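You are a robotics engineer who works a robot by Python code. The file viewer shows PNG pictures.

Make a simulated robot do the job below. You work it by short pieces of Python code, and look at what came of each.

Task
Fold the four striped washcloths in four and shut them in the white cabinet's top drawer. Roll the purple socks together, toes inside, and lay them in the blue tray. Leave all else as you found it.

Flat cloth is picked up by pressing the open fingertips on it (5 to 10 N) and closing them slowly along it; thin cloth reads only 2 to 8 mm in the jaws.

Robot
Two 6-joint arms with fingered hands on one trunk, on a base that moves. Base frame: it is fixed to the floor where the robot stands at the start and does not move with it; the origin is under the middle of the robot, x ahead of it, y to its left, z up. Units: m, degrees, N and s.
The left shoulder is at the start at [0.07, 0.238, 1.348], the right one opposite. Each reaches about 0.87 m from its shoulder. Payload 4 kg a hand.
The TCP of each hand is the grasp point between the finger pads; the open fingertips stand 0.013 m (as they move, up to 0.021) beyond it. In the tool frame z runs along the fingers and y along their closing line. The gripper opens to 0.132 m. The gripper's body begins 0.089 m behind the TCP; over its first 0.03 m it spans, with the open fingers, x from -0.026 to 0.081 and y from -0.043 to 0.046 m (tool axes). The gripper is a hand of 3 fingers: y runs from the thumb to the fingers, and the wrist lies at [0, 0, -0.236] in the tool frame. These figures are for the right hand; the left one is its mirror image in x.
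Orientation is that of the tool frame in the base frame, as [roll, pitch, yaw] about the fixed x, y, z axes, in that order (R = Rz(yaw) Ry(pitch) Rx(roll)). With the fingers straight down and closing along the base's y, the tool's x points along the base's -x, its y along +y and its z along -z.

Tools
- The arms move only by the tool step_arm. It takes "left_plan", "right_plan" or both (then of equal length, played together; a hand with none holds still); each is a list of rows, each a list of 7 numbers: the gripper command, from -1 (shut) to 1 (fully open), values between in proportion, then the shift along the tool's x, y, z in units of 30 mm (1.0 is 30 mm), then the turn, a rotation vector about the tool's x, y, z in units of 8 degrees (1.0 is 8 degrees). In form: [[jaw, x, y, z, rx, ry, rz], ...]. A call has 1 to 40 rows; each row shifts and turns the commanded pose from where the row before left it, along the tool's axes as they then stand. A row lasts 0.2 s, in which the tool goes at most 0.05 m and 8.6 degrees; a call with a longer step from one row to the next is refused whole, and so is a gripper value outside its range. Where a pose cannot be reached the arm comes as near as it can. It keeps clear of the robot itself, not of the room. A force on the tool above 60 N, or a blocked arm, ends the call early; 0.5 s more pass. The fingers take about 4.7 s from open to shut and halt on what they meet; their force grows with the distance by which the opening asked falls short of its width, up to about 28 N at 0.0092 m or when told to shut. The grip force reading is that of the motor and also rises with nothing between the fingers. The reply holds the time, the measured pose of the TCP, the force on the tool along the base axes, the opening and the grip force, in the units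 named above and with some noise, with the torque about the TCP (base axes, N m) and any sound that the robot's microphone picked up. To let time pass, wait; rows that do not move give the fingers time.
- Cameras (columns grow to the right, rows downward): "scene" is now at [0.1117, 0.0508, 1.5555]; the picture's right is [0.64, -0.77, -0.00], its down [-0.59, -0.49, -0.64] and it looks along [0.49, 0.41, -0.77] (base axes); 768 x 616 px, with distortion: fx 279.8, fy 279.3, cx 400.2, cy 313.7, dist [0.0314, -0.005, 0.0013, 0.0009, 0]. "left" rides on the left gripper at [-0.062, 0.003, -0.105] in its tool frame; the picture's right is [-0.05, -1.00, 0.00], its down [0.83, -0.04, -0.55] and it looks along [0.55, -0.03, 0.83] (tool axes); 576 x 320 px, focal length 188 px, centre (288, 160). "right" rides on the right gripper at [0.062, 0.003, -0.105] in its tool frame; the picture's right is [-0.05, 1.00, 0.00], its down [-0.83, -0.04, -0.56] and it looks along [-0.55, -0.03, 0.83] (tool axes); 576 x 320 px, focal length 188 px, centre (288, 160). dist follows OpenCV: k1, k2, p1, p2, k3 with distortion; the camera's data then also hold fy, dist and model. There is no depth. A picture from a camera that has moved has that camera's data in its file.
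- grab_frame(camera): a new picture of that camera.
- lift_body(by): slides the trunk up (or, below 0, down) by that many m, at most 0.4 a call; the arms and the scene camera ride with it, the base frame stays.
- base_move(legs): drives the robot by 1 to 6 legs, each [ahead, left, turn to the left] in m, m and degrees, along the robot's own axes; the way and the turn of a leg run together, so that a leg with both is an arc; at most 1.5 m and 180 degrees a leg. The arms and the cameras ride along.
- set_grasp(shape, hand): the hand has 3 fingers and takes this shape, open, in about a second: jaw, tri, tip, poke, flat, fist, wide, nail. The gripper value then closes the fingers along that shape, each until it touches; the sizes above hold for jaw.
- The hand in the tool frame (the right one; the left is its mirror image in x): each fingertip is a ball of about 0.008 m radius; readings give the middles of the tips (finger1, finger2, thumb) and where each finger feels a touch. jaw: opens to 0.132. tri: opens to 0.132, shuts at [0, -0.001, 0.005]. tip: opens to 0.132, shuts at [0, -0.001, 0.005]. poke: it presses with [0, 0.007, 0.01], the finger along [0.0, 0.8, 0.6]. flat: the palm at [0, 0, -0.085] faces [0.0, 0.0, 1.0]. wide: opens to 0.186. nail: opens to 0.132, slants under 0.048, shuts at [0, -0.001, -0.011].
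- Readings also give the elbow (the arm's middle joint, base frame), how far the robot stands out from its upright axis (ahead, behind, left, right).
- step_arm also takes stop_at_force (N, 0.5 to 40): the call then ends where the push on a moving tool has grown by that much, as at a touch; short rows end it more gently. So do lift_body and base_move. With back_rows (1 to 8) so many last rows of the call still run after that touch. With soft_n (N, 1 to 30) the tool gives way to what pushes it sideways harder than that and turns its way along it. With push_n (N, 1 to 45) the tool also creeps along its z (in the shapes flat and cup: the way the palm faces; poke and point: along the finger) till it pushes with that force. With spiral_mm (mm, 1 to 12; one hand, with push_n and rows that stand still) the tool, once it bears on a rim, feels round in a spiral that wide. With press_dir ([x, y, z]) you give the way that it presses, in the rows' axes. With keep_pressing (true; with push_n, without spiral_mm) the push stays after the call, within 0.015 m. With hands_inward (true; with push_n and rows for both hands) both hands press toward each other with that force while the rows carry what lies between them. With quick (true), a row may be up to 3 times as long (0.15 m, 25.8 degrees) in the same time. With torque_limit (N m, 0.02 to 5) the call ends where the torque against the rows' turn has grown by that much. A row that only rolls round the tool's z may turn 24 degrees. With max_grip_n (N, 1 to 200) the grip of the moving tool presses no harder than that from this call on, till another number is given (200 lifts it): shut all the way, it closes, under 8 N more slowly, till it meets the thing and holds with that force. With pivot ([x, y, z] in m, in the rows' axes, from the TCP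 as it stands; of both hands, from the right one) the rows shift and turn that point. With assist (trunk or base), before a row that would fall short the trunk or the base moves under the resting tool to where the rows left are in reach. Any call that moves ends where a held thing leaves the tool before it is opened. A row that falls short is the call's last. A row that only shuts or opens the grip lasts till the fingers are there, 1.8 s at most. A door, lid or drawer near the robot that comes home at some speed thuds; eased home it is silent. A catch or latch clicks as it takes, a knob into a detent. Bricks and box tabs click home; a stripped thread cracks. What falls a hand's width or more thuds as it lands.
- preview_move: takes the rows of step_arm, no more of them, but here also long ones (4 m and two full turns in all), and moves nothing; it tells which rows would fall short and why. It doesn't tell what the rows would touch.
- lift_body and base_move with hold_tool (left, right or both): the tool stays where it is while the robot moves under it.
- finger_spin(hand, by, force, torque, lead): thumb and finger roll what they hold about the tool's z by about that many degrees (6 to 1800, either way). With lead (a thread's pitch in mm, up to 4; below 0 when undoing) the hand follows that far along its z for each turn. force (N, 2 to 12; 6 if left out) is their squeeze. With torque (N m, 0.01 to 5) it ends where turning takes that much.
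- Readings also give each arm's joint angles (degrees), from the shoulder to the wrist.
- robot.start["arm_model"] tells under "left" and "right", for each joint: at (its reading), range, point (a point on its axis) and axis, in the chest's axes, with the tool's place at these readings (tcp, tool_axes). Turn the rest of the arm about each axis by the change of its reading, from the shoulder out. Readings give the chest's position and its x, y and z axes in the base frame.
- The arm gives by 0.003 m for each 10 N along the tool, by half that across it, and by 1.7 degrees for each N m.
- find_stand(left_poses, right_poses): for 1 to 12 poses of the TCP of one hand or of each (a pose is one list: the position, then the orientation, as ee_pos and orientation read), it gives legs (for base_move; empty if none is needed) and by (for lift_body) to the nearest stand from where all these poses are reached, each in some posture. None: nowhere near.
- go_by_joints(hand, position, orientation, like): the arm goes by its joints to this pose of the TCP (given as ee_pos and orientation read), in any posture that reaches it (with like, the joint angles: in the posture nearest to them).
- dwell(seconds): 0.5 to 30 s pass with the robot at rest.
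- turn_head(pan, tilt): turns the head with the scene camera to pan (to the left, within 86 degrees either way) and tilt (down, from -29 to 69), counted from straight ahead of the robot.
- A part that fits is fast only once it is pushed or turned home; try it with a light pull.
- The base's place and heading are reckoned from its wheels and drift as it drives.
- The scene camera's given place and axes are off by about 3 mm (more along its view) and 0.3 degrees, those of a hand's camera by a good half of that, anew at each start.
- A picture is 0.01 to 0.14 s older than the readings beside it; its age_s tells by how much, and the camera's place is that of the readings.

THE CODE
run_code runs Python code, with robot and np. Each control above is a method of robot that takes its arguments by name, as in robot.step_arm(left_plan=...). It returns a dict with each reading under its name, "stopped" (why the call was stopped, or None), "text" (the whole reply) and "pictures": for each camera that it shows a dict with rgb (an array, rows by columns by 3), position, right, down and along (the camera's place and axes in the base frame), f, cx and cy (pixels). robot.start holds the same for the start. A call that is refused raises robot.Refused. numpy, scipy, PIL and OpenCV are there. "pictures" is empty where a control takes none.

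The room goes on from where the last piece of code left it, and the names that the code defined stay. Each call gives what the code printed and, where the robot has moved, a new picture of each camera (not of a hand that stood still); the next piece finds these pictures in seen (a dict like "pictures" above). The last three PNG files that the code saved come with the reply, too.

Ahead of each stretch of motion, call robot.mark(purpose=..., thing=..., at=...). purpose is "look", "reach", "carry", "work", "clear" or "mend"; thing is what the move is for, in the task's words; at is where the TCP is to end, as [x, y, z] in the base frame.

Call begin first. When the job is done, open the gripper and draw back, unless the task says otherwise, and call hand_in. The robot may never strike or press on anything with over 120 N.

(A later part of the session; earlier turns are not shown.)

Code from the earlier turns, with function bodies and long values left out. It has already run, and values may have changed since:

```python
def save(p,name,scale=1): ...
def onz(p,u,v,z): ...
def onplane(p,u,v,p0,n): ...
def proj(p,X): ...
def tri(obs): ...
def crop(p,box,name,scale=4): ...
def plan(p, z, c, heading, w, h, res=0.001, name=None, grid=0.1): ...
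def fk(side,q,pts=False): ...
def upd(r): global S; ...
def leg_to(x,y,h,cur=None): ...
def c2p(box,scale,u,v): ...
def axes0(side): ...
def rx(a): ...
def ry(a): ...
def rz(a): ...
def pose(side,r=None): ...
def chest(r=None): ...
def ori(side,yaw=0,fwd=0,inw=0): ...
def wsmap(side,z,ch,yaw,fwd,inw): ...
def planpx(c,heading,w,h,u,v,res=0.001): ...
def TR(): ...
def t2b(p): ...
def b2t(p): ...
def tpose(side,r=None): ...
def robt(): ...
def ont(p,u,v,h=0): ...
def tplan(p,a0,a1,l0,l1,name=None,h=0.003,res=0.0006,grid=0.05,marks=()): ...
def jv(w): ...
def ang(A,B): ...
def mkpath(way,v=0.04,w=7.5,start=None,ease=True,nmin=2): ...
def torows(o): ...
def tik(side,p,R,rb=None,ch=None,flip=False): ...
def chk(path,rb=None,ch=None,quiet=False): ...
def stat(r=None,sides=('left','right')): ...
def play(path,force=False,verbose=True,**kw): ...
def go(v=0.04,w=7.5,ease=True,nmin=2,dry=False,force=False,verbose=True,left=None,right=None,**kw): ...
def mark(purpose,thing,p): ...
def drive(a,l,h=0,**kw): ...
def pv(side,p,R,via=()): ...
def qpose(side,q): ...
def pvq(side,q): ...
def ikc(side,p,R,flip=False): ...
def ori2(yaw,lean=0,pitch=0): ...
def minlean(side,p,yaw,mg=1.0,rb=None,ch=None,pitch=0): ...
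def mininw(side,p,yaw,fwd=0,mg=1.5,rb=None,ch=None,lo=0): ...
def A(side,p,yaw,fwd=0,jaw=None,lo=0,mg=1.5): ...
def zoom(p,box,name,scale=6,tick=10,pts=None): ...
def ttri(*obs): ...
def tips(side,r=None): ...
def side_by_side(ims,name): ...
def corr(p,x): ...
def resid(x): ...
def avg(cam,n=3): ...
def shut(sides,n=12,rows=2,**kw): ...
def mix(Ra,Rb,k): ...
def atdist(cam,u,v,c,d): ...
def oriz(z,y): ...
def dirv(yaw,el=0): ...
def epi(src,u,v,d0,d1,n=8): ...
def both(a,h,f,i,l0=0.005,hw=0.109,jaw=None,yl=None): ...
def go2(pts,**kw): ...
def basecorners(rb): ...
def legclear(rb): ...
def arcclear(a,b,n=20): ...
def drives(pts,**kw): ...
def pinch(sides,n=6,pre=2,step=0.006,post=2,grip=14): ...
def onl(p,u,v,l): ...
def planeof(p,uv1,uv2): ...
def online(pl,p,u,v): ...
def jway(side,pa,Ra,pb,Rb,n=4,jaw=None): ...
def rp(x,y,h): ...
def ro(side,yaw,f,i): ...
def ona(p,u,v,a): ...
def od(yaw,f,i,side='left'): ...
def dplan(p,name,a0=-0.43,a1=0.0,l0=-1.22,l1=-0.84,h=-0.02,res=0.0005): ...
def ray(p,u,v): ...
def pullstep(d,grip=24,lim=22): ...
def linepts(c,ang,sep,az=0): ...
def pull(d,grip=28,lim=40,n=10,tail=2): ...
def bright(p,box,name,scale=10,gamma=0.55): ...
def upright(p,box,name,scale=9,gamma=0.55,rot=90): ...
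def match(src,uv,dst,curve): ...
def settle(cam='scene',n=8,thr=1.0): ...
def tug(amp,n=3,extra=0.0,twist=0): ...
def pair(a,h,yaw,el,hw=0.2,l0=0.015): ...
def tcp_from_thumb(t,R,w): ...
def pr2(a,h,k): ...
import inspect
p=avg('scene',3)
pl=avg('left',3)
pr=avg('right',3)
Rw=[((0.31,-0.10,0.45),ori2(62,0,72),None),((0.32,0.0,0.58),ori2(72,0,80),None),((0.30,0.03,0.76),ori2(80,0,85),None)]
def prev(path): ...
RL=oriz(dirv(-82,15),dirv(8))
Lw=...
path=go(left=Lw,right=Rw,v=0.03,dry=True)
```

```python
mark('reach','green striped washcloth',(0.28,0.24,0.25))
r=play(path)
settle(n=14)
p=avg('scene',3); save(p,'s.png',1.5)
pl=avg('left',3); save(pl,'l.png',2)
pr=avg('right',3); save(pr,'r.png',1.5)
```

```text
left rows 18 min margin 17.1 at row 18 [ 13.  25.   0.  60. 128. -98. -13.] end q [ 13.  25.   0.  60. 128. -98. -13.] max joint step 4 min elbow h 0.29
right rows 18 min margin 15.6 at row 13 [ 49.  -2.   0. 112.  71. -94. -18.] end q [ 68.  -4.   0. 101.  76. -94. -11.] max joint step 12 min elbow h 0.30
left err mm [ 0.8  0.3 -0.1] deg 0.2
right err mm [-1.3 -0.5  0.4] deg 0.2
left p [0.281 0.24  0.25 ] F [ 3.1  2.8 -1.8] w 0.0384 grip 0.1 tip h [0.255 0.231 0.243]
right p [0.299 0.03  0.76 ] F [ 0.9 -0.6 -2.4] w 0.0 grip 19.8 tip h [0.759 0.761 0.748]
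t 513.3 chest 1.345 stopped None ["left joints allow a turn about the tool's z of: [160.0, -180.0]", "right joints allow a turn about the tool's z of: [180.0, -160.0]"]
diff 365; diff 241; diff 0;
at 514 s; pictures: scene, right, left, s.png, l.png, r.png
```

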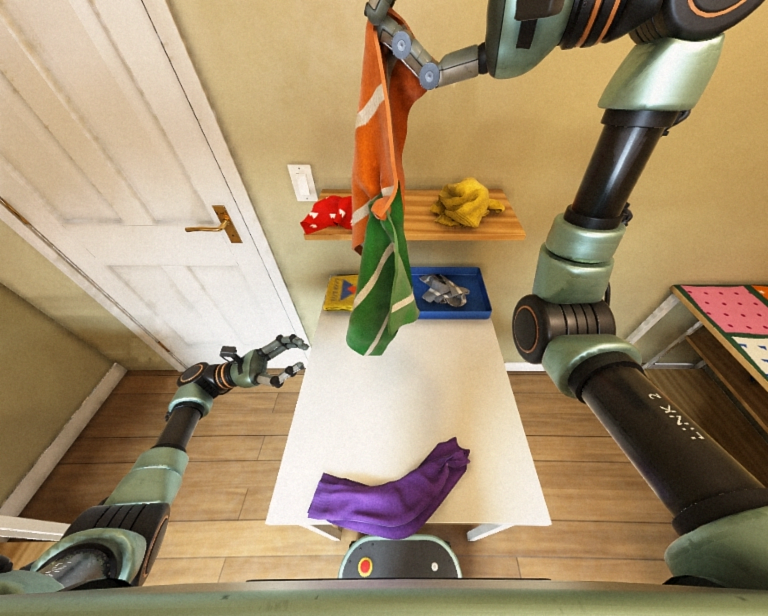

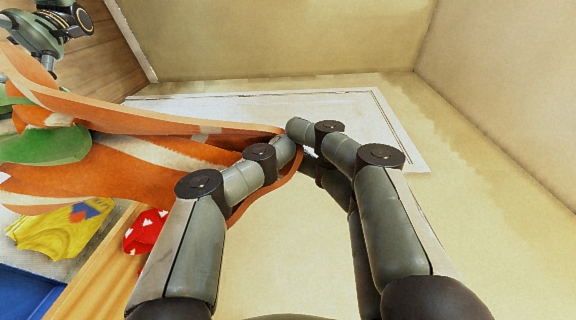

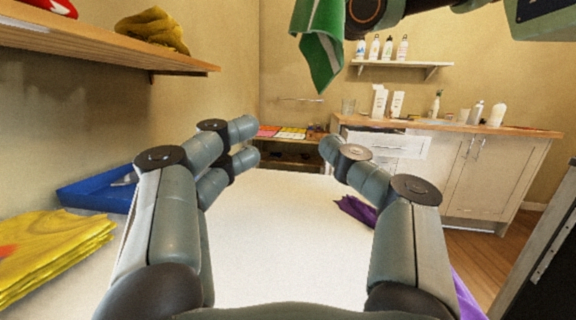

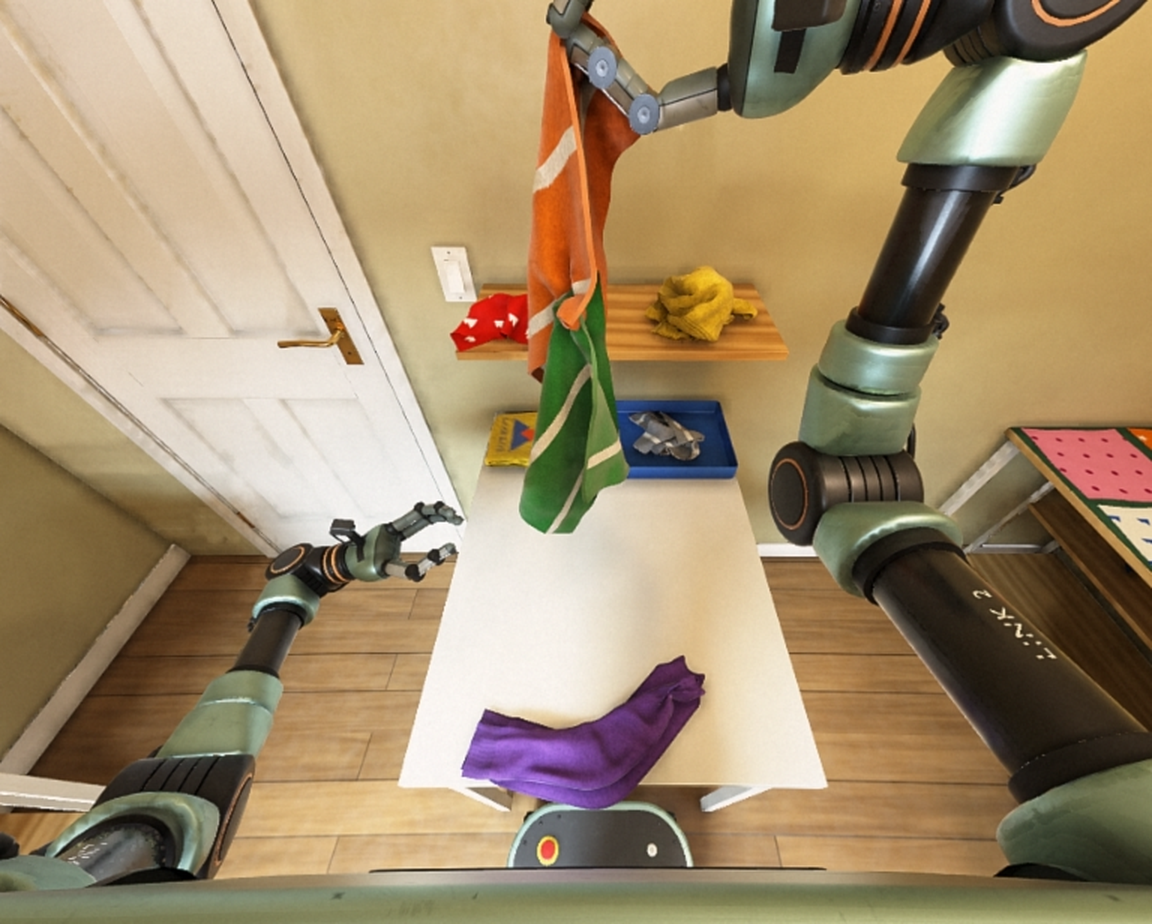

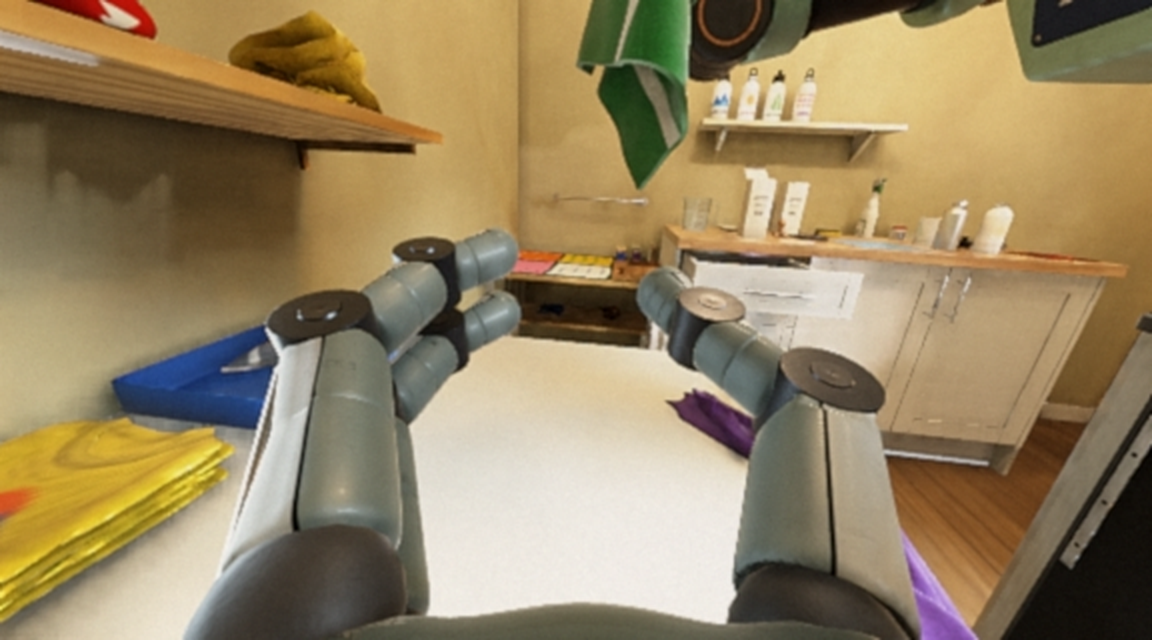

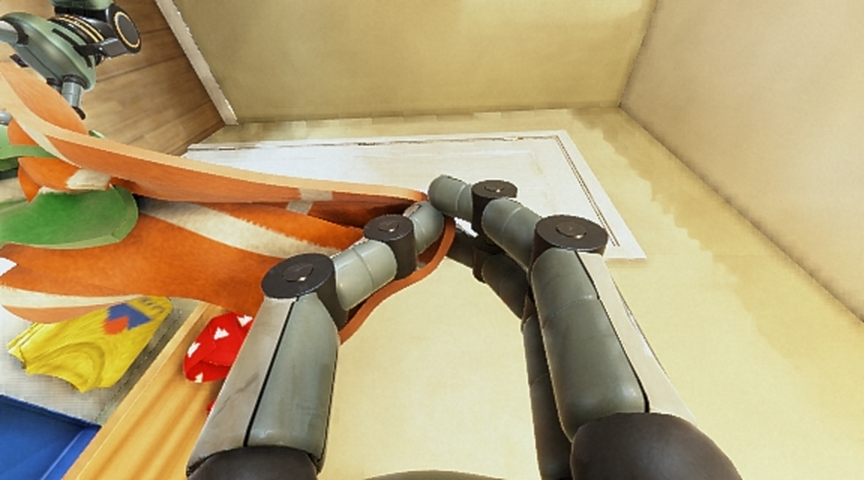

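```python
p=avg('scene',6); pl=avg('left',6)
zoom(p,(320,170,450,380),'z1.png',6,10)
zoom(pl,(270,0,370,110),'z2.png',10,10)
```

```text
at 514 s; pictures: z1.png, z2.png
```

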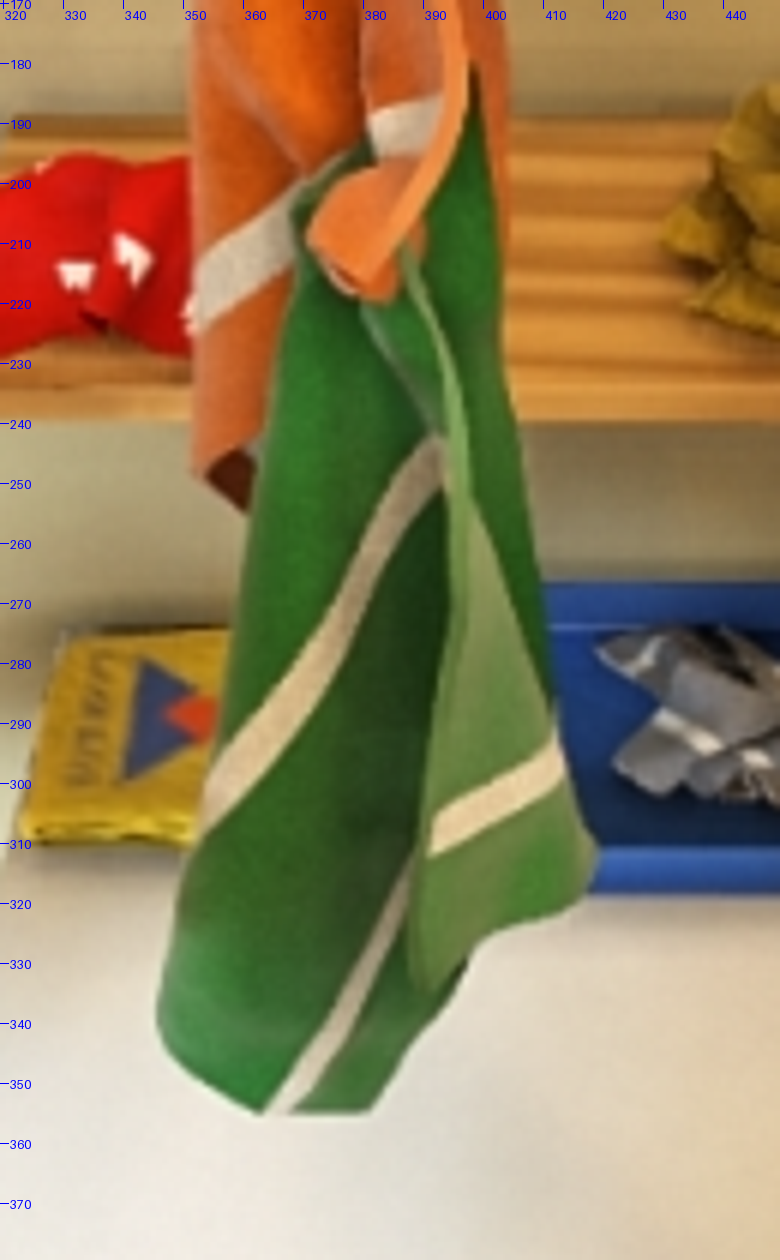

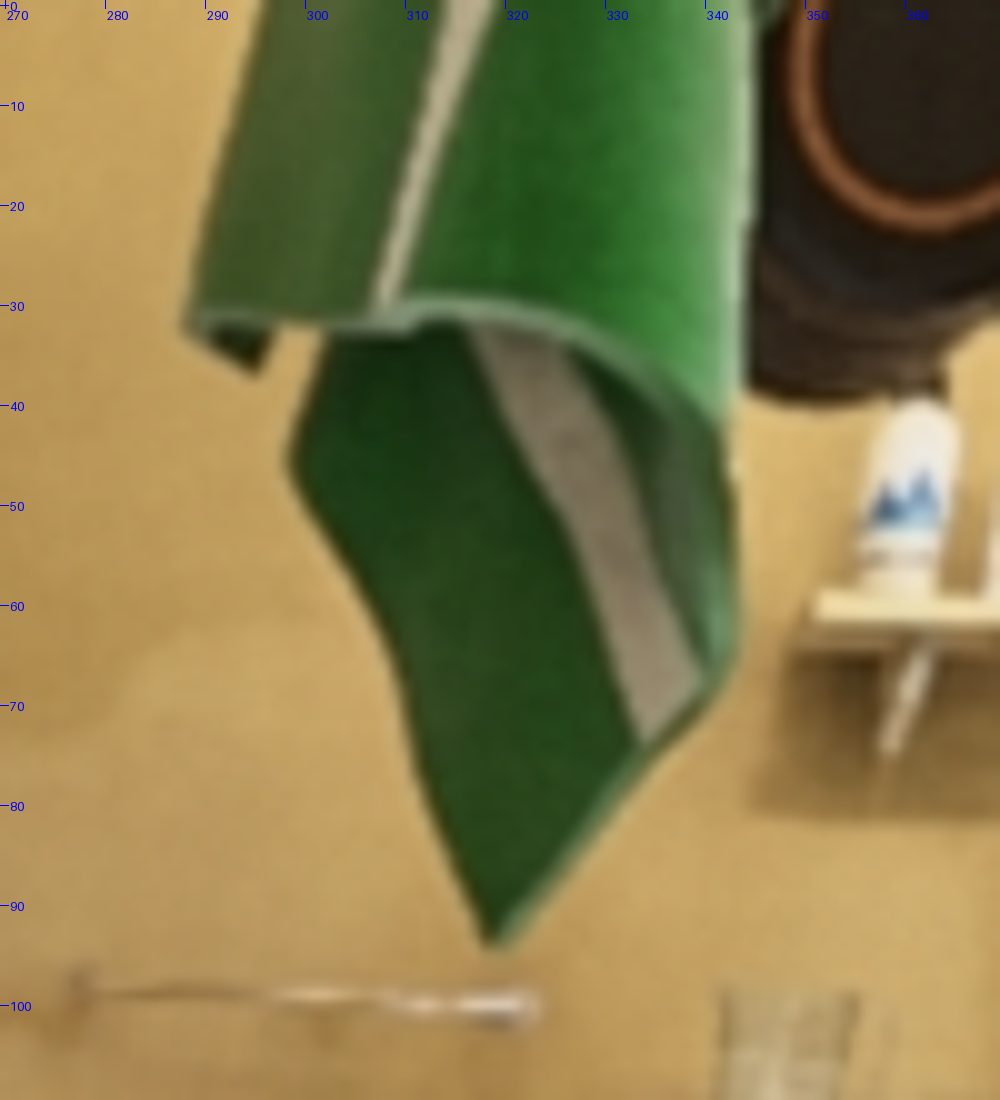

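```python
P2,e=ttri((p,381,354.5),(pl,319,94)); print('P2',P2,e)
Sx,e=ttri((p,365.5,354.5),(pl,336.5,71.5)); print('stripe end',Sx,e)
cur=[(381,354.5),(388,344),(394,337),(398,327),(405,323),(414,320),(419,312)]
for uv in [(311,77),(308,64),(303,55),(298.5,46),(302,34)]:
    print(uv,match(pl,uv,p,cur))
cur2=[(365.5,354.5),(355,350),(348,345),(345.5,338),(347,325)]
for uv in [(343,63),(342,48),(338,41),(330,34),(318,30)]:
    print(uv,match(pl,uv,p,cur2))
```

```text
P2 [0.259 0.056 0.286] [0.7 0.9]
stripe end [0.24  0.084 0.314] [0.7 1. ]
(311, 77) (array([0.274, 0.035, 0.312]), array([0.1, 0. ]), array([391. , 340.5]))
(308, 64) (array([0.281, 0.024, 0.331]), array([0.1, 0.1]), array([396., 332.]))
(303, 55) (array([0.291, 0.008, 0.347]), array([0., 0.]), array([403.95, 323.6 ]))
(298.5, 46) (array([ 0.302, -0.02 ,  0.366]), array([0., 0.]), array([418.25, 313.2 ]))
(302, 34) (array([ 0.294, -0.019,  0.382]), array([2. , 1.6]), array([419., 312.]))
(343, 63) (array([0.235, 0.089, 0.324]), array([0., 0.]), array([362.35, 353.15]))
(342, 48) (array([0.241, 0.11 , 0.336]), array([0.1, 0. ]), array([350.8, 347. ]))
(338, 41) (array([0.247, 0.117, 0.341]), array([0.1, 0. ]), array([347.25, 342.9 ]))
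(330, 34) (array([0.256, 0.121, 0.346]), array([0.1, 0. ]), array([345.575, 337.35 ]))
(318, 30) (array([0.269, 0.121, 0.35 ]), array([0., 0.]), array([346.325, 330.85 ]))
at 514 s; pictures: none, as the robot has not moved
```

```python
u1=np.array([0.37,-0.54,0.76]); u2=np.array([-0.43,0.64,0.64])
T=P2+0.022*(u1+u2); print(T)
for yaw in (-56,-66):
  for el in (40,50,58):
    R=oriz(dirv(yaw,el),dirv(yaw-90))
    q,m,e=tik('left',T,R); print(yaw,el,np.round(q),np.round(m,1),np.round(e,2),'wrist',T-0.236*R[:,2])
for y in [(1,0,0),(0,0,1),(-1,0,0),(0,0,-1)]:
    R=oriz(dirv(-70,0),y); print(y,np.round(tik('left',(0.3,0.2,0.3),R)[0]))
for f,i in [(15,60),(25,60),(10,45)]:
    print(f,i,np.round(tik('left',(0.35,0.13,0.2),ori('left',0,f,i))[0]))
```

```text
[0.257 0.058 0.317]
-56 40 [ -8.  -7.   0.  88. 131. -72. 149.] 1.8 [-0.15  0.21  0.25] wrist [0.156 0.208 0.165]
-56 50 [ -3. -10.   0.  77. 138. -81. 142.] -0.4 [-0.12  0.2   0.25] wrist [0.173 0.184 0.136]
-56 58 [  2. -11.   0.  67. 143. -89. 137.] -2.2 [-0.1   0.19  0.25] wrist [0.188 0.162 0.117]
-66 40 [ -3.  -5.   0.  83. 130. -78. 156.] 4.6 [-0.12  0.23  0.25] wrist [0.184 0.223 0.165]
-66 50 [  1.  -8.   0.  73. 137. -86. 150.] 1.7 [-0.1   0.21  0.25] wrist [0.196 0.197 0.136]
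-66 58 [  5. -10.   0.  63. 142. -94. 145.] -0.5 [-0.08  0.2   0.26] wrist [0.207 0.172 0.117]
(1, 0, 0) [  2.  31.   0.  94. 119. -68.   6.]
(0, 0, 1) [  2.  31.   0.  94. 119. -68. -84.]
(-1, 0, 0) [   2.   31.    0.   94.  119.  -68. -174.]
(0, 0, -1) [  2.  31.   0.  94. 119. -68.  96.]
15 60 [ 21.  11.   0.  79.  71. -90.  -5.]
25 60 [ 17.  12.   0.  83.  73. -84. -13.]
10 45 [ 23.   6.   0.  87.  52. -97.   7.]
at 514 s; pictures: none, as the robot has not moved
```

```python
RG=oriz(dirv(-61,45),dirv(29))
pre=T-0.055*RG[:,2]
Lw=[((0.25,0.15,0.255),mix(tpose('left')[1],RG,0.6),0.04),(pre,RG,0.04)]
path=go(left=Lw,v=0.035,dry=True); print(prev(path))
mark('reach','green striped washcloth',T)
r=play(path)
p=avg('scene',4); pl=avg('left',4); save(pl,'l.png',2)
zoom(p,(280,250,450,420),'z1.png',6,10,pts=[proj(p,t2b(x)) for x in [T,P2]])
print(proj(pl,t2b(P2)),proj(pl,t2b(T)))
```

```text
left rows 7 min margin 7.0 at row 7 [ -4.  -2.   0.  74. 139. -85. -35.] end q [ -4.  -2.   0.  74. 139. -85. -35.] max joint step 6 min elbow h 0.25
every row is in reach
left fingertips at the last pose, as now bent (base frame): [[-0.691, 0.917, 1.068], [-0.677, 0.927, 1.052], [-0.653, 0.875, 1.059]]
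left rows 7 min margin 7.0 at row 7 [ -4.  -2.   0.  74. 139. -85. -35.] end q [ -4.  -2.   0.  74. 139. -85. -35.] max joint step 6 min elbow h 0.25
left err mm [-0.5 -0.8  0.6] deg 0.2
left p [0.238 0.091 0.279] F [ 1.5  1.8 -2.7] w 0.0384 grip 0.1 tip h [0.283 0.266 0.274]
t 516.2 chest 1.345 stopped None ["left joints allow a turn about the tool's z of: [130.0, -200.0]"]
Traceback (most recent call last):
  File "code197", line 8, in <module>
    zoom(p,(280,250,450,420),'z1.png',6,10,pts=[proj(p,t2b(x)) for x in [T,P2]])
    ~~~~^^^^^^^^^^^^^^^^^^^^^^^^^^^^^^^^^^^^^^^^^^^^^^^^^^^^^^^^^^^^^^^^^^^^^^^^
  File "code27", line 12, in zoom
    u,v=proj(p,t2b(X))[0]; x,y=(u-box[0]+.5)*scale,(v-box[1]+.5)*scale
               ~~~^^^
  File "code13", line 8, in t2b
    def t2b(p): return TO+TR()@np.array(p,float)
                          ~~~~^~~~~~~~~~~~~~~~~~
ValueError: matmul: Input operand 1 has a mismatch in its core dimension 0, with gufunc signature (n?,k),(k,m?)->(n?,m?) (size 1 is different from 3)
at 517 s; pictures: scene, left, l.png
```

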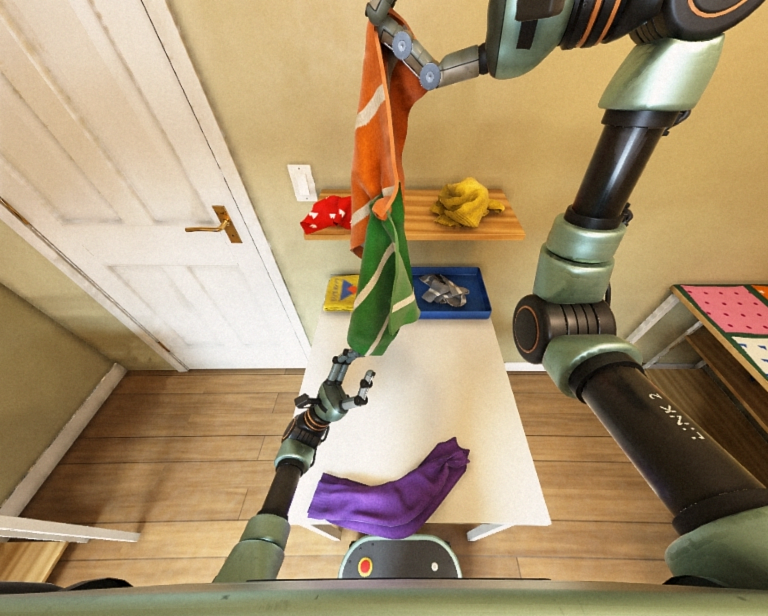

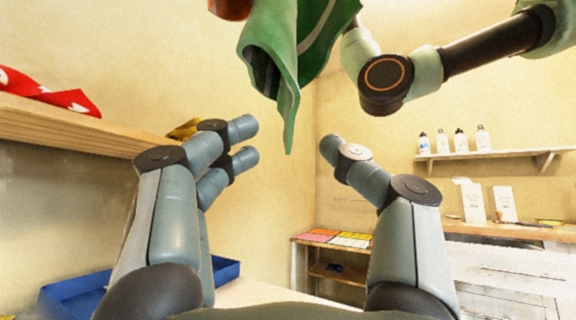

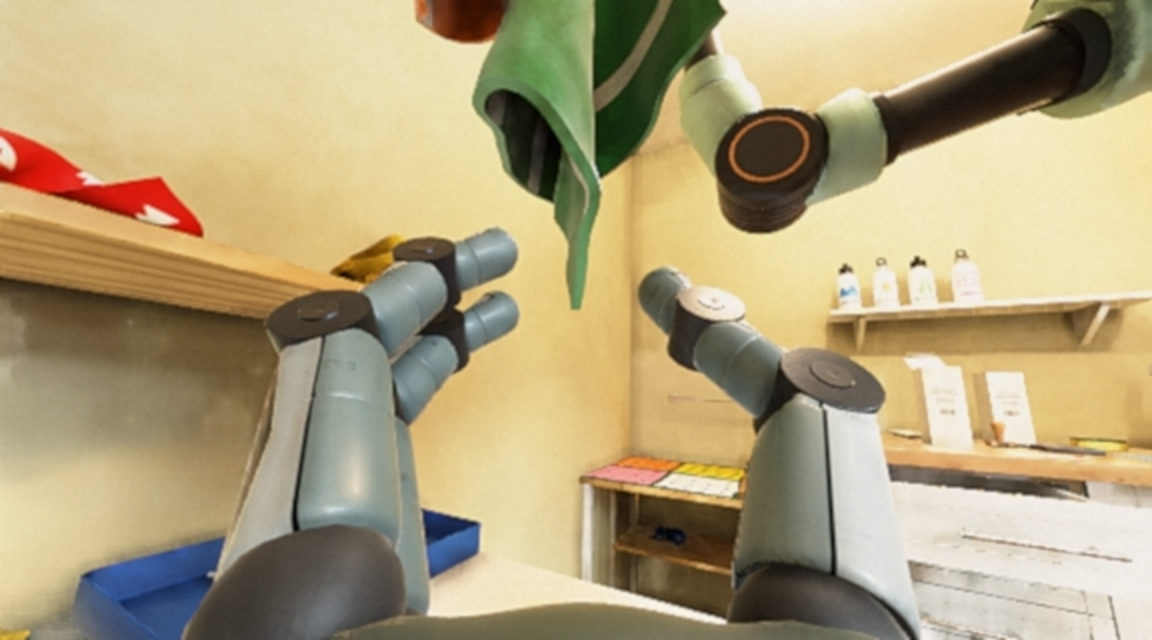

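```python
P2b,e=ttri((p,381,354.5),(pl,288.5,154.5)); print(P2b,e)
T2=P2b+0.021*(u1+u2)
r=go(left=[(T2-0.02*RG[:,2],RG,0.036),(T2,RG,0.026)],v=0.02,verbose=False)
shut(('left',),13)
p=avg('scene',4); pl=avg('left',4); save(pl,'l.png',2)
zoom(p,(280,250,450,420),'z1.png',6,10)
```

```text
[0.257 0.055 0.285] [0.2 0.5]
left p [0.256 0.057 0.314] F [ 1.6  1.9 -2.5] w 0.0 grip 12.8 tip h [0.319 0.303 0.309]
t 521.1 chest 1.345 stopped None ['left_mean force: [-1.92, 1.6, -2.6]', 'right_mean force: [0.51, 1.03, -2.21]', "left joints allow a turn about the tool's z of: [140.0, -200.0]"]
at 522 s; pictures: scene, left, l.png, z1.png
```

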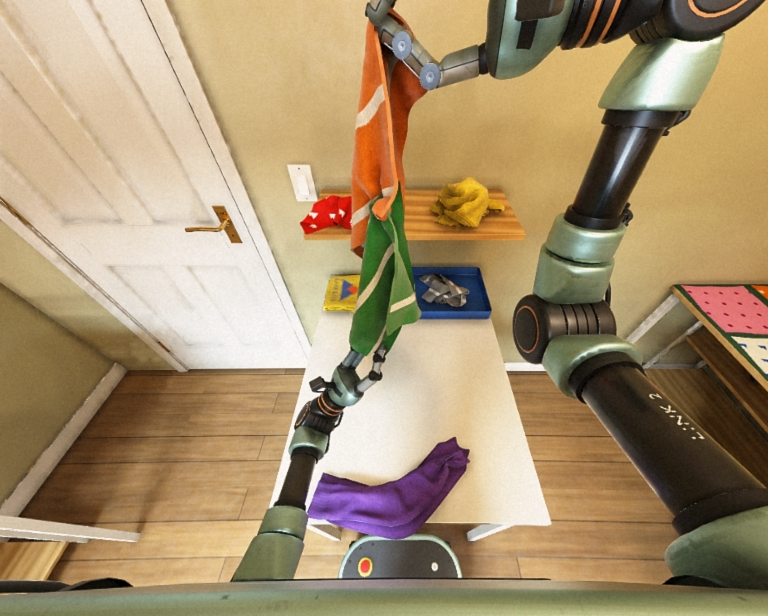

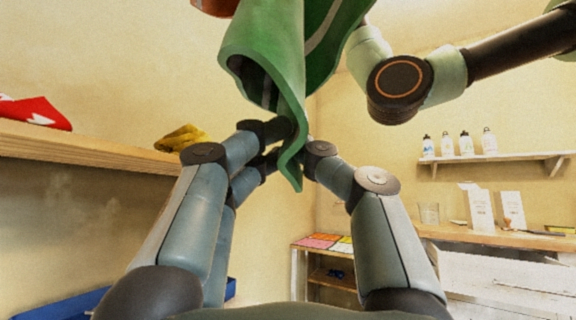

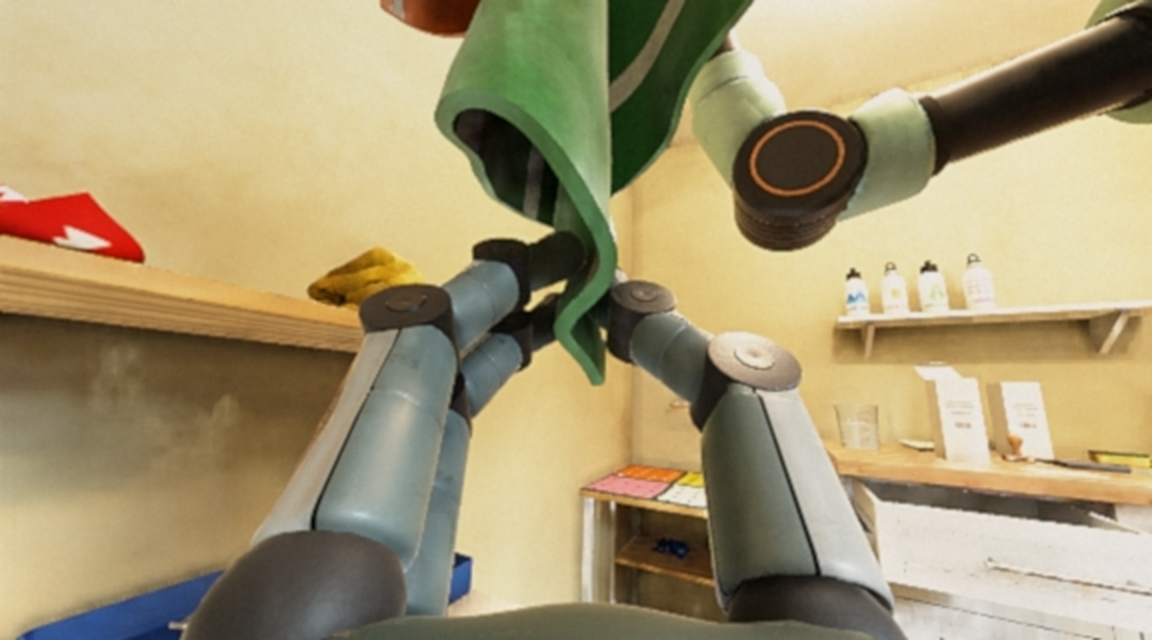

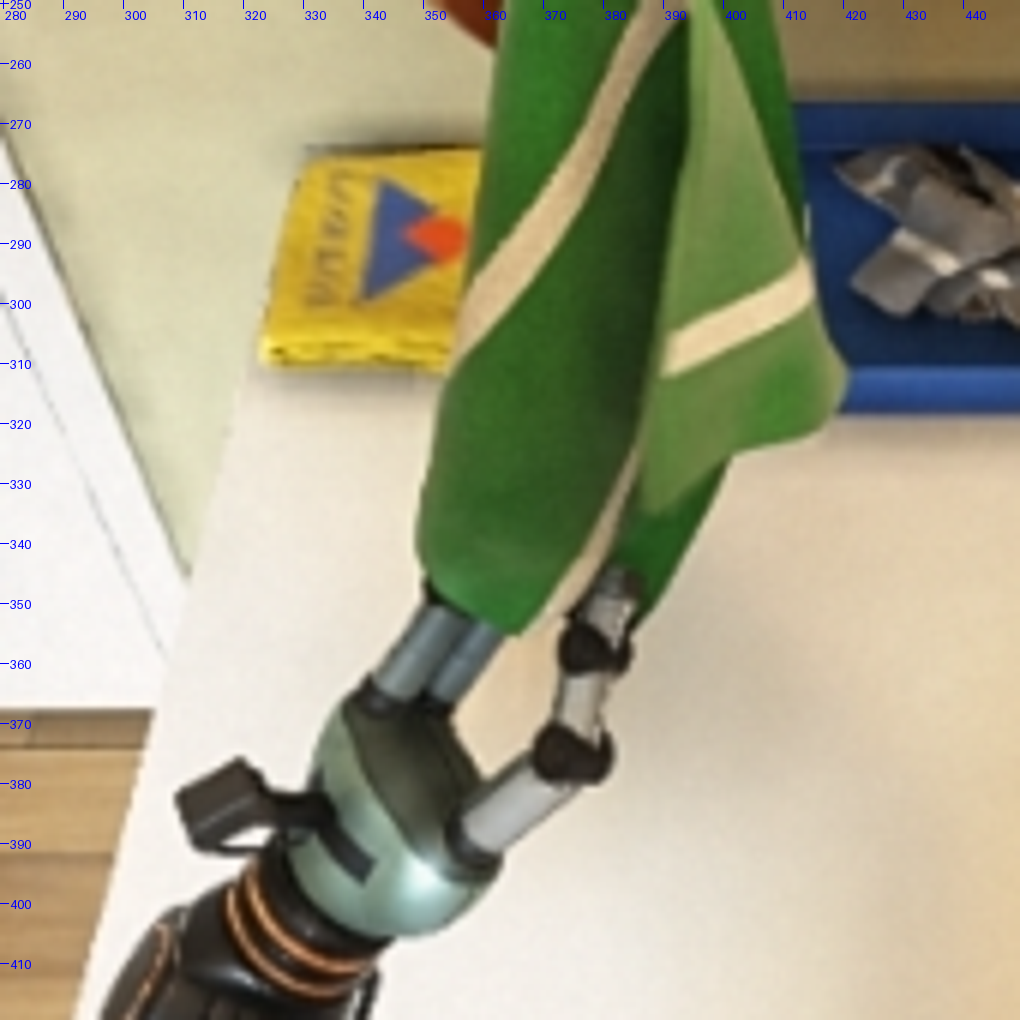

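```python
def rolled(z,phi):
    # y = far (phi 0), down (90), near (180) for a hand pointing to the right
    z=np.array(z,float); z/=np.linalg.norm(z)
    f=np.cross([0,0,1.0],z); f/=np.linalg.norm(f); d=np.cross(f,z) 
    if d[2]>0: d=-d
    if f[0]<0: f=-f
    return oriz(z,f*np.cos(np.radians(phi))+d*np.sin(np.radians(phi)))
Lw=[((0.255,0.15,0.33),rolled(dirv(-68,22),30),None),((0.25,0.19,0.36),rolled(dirv(-70,-2),85),None),((0.24,0.115,0.385),rolled(dirv(-68,-25),145),None)]
Rw=[((0.31,0.0,0.63),ori2(72,0,80),None),((0.29,-0.08,0.44),mix(ori2(68,0,72),ori('right',0,15,62),0.45),None),((0.22,-0.26,0.29),ori('right',0,15,62),None)]
path=go(left=Lw,right=Rw,v=0.03,dry=True); print(prev(path))
for i in range(0,len(path['left']),2):
    pl_,Rl,_=path['left'][i]; pr_,Rr,_=path['right'][i]
    print(i,np.round(np.linalg.norm(pl_-pr_),3),np.round(tik('left',pl_,Rl)[0]),np.round(tik('right',pr_,Rr)[0]))
```

```text
left rows 25 min margin -6.6 at row 22 [  -1.   41.    0.  130.   90.  -60. -179.] end q [   7.   26.    0.  132.   77.  -79. -156.] max joint step 347 min elbow h 0.25
right rows 25 min margin 17.8 at row 4 [ 57.  -2.   0. 110.  72. -95. -13.] end q [ -7.  62.   0. 103. 123. -73.  -9.] max joint step 6 min elbow h 0.31
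left hand would fall short: row 22, 23, 24, 25 (row 22: joint 6 at its end (1 is at the shoulder); short by 0.008 m and 5.0 degrees; another posture of the arm reaches the last pose; with assist the robot looks for a place from which the rows are in reach)
left fingertips at the last pose, as now bent (base frame): [[-0.697, 0.899, 1.148], [-0.683, 0.891, 1.166], [-0.693, 0.906, 1.165]]
right fingertips at the last pose, as now bent (base frame): [[-0.333, 0.917, 1.077], [-0.323, 0.924, 1.056], [-0.325, 0.909, 1.065]]
0 0.449 [ -3.  -7.   0.  80. 134. -80. -31.] [ 68.  -3.   0. 102.  76. -94. -10.]
2 0.423 [ -5.  -2.   0.  86. 134. -75. -20.] [ 64.  -3.   0. 105.  74. -94. -11.]
4 0.384 [ -7.   7.   0.  93. 133. -70.  -2.] [ 57.  -2.   0. 110.  72. -95. -13.]
6 0.35 [ -7.  16.   0.  98. 133. -67.  16.] [ 50.  -0.   0. 114.  71. -95. -15.]
8 0.319 [ -8.  23.   0. 102. 132. -62.  33.] [ 44.   2.   0. 117.  71. -95. -12.]
10 0.294 [-10.  30.   0. 107. 131. -57.  50.] [ 38.   6.   0. 119.  72. -95.  -8.]
12 0.28 [-10.  37.   0. 111. 130. -54.  68.] [ 32.  11.   0. 120.  75. -93.  -4.]
14 0.28 [ -9.  43.   0. 113. 128. -53.  87.] [ 27.  17.   0. 121.  78. -91.  -1.]
16 0.29 [ -9.  48.   0. 116. 125. -51. 106.] [ 21.  24.   0. 119.  83. -88.   2.]
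18 0.308 [ -9.  51.   0. 122. 118. -47. 128.] [ 15.  33.   0. 117.  91. -83.   2.]
20 0.33 [ -7.  50.   0. 126. 105. -49. 155.] [  8.  43.   0. 114. 101. -77.   1.]
22 0.357 [  -1.   41.    0.  130.   90.  -60. -179.] [  1.  53.   0. 110. 111. -73.  -3.]
24 0.382 [   6.   29.    0.  132.   79.  -76. -160.] [ -5.  61.   0. 104. 121. -73.  -8.]
at 522 s; pictures: scene
```

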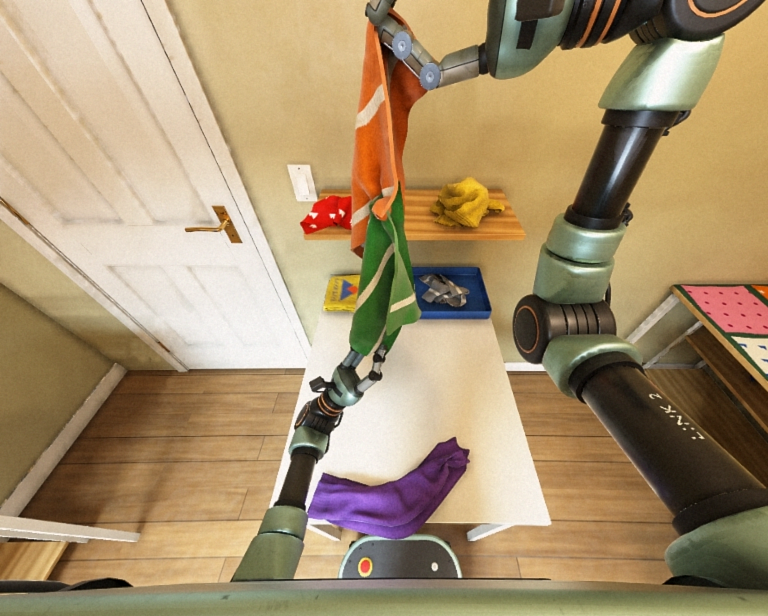

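```python
Lw=[((0.26,0.15,0.33),rolled(dirv(-68,22),25),None),((0.27,0.18,0.355),rolled(dirv(-70,-2),70),None),((0.275,0.12,0.365),rolled(dirv(-70,-22),118),None)]
Rw=[((0.31,0.0,0.63),ori2(72,0,80),None),((0.29,-0.08,0.45),mix(ori2(68,0,72),ori('right',0,15,62),0.45),None),((0.23,-0.27,0.30),ori('right',0,15,62),None)]
path=go(left=Lw,right=Rw,v=0.03,dry=True); t=prev(path); print(t)
if 'every row is in reach' in t:
    mark('carry','green and orange striped washcloths',(0.23,-0.27,0.30))
    r=play(path); settle(n=12)
    p=avg('scene',4); pl=avg('left',3); pr=avg('right',3)
    zoom(p,(300,220,600,480),'z1.png',4,20); save(pl,'l.png',1.5); save(pr,'r.png',1.5)
```

```text
left rows 23 min margin 3.8 at row 1 [ -4.  -5.   0.  82. 134. -78. -27.] end q [  9.  23.   0. 121.  80. -79. 166.] max joint step 10 min elbow h 0.25
right rows 23 min margin 17.7 at row 4 [ 56.  -2.   0. 110.  72. -95. -13.] end q [ -3.  61.   0. 100. 123. -76.  -8.] max joint step 5 min elbow h 0.31
every row is in reach
left fingertips at the last pose, as now bent (base frame): [[-0.706, 0.939, 1.13], [-0.692, 0.922, 1.14], [-0.699, 0.938, 1.147]]
right fingertips at the last pose, as now bent (base frame): [[-0.324, 0.928, 1.087], [-0.314, 0.936, 1.067], [-0.315, 0.921, 1.075]]
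left rows 23 min margin 3.8 at row 1 [ -4.  -5.   0.  82. 134. -78. -27.] end q [  9.  23.   0. 121.  80. -79. 166.] max joint step 10 min elbow h 0.25
right rows 23 min margin 17.7 at row 4 [ 56.  -2.   0. 110.  72. -95. -13.] end q [ -3.  61.   0. 100. 123. -76.  -8.] max joint step 5 min elbow h 0.31
left err mm [ 0.4 -0.3 -0.1] deg 0.3
right err mm [ 2.6  1.7 -0.5] deg 0.3
left p [0.275 0.12  0.365] F [ 2.9  2.4 -0.5] w 0.0 grip 12.9 tip h [0.345 0.354 0.361]
right p [ 0.233 -0.268  0.299] F [ 0.6 -0.3 -1.2] w 0.0 grip 19.4 tip h [0.301 0.281 0.289]
t 527.3 chest 1.345 stopped None ["left joints allow a turn about the tool's z of: [330.0, 0.0]", "right joints allow a turn about the tool's z of: [180.0, -160.0]"]
diff 344; diff 201; diff 98; diff 0;
at 530 s; pictures: scene, right, left, z1.png, l.png, r.png
```

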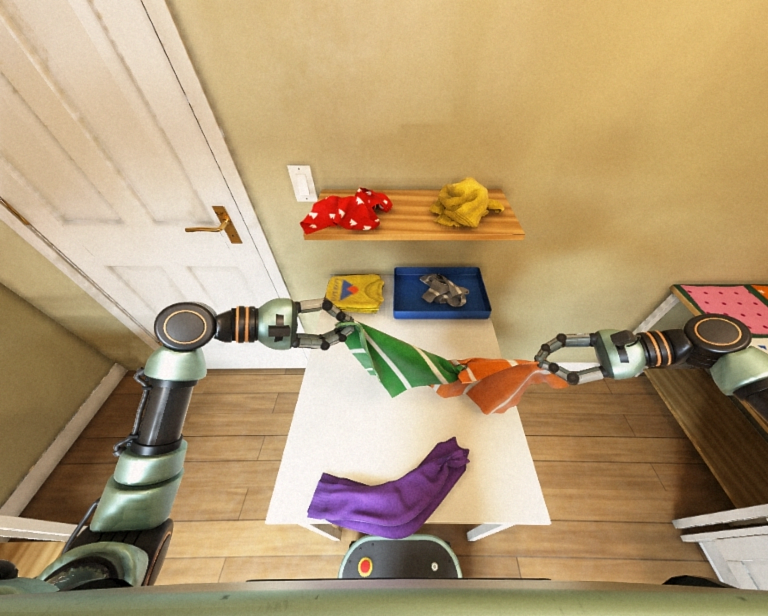

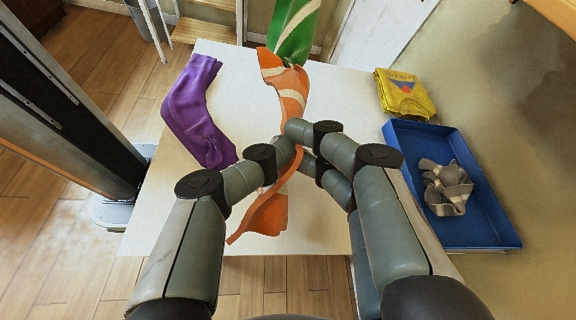

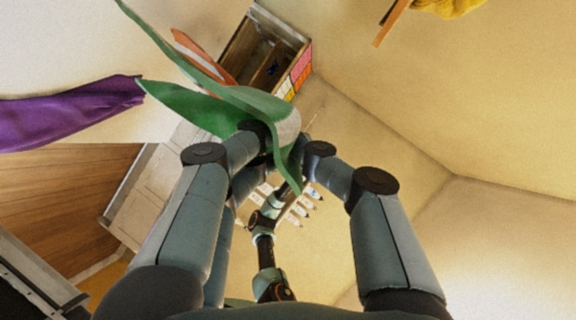

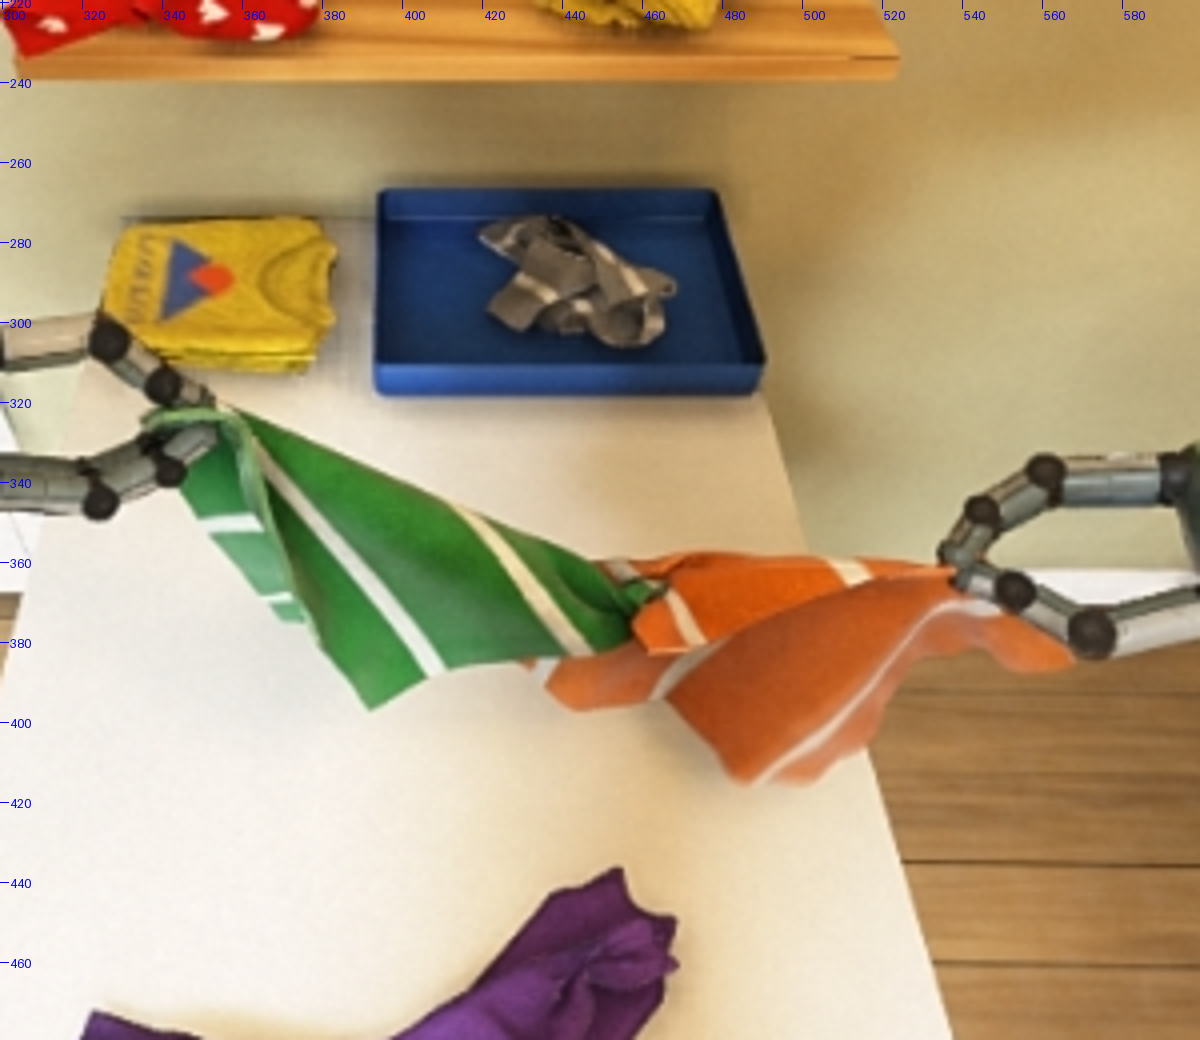

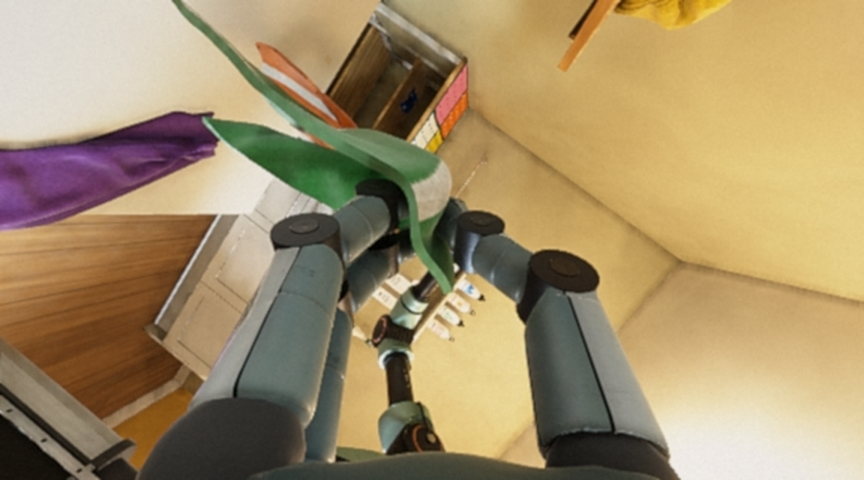

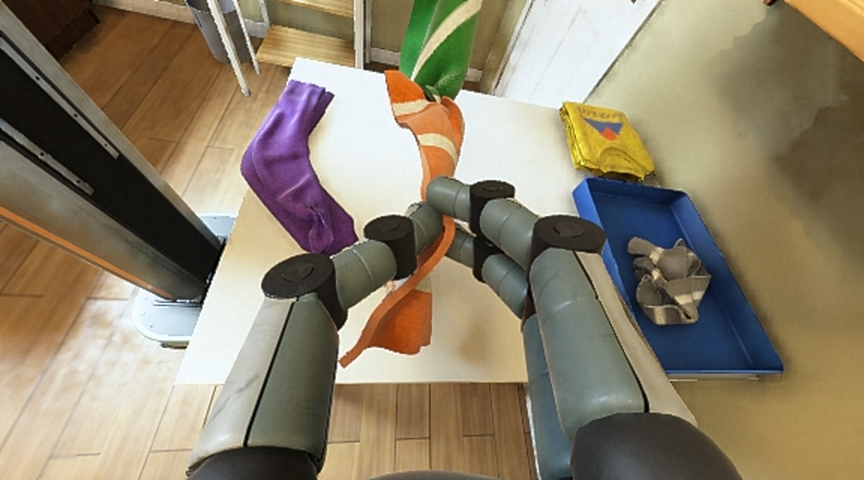

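```python
p=avg('scene',6); pr=avg('right',6); pl=avg('left',6)
zoom(p,(410,340,580,430),'z1.png',8,10)
zoom(pr,(210,0,350,260),'z2.png',5,10)
print(ttri((p,392,397),(pl,136,79)))
print(ttri((p,461,368),(pr,287,65)))
```

```text
(array([0.223, 0.033, 0.16 ]), array([0.4, 0.8]))
(array([ 0.243, -0.115,  0.256]), array([0. , 0.1]))
at 530 s; pictures: z1.png, z2.png
```

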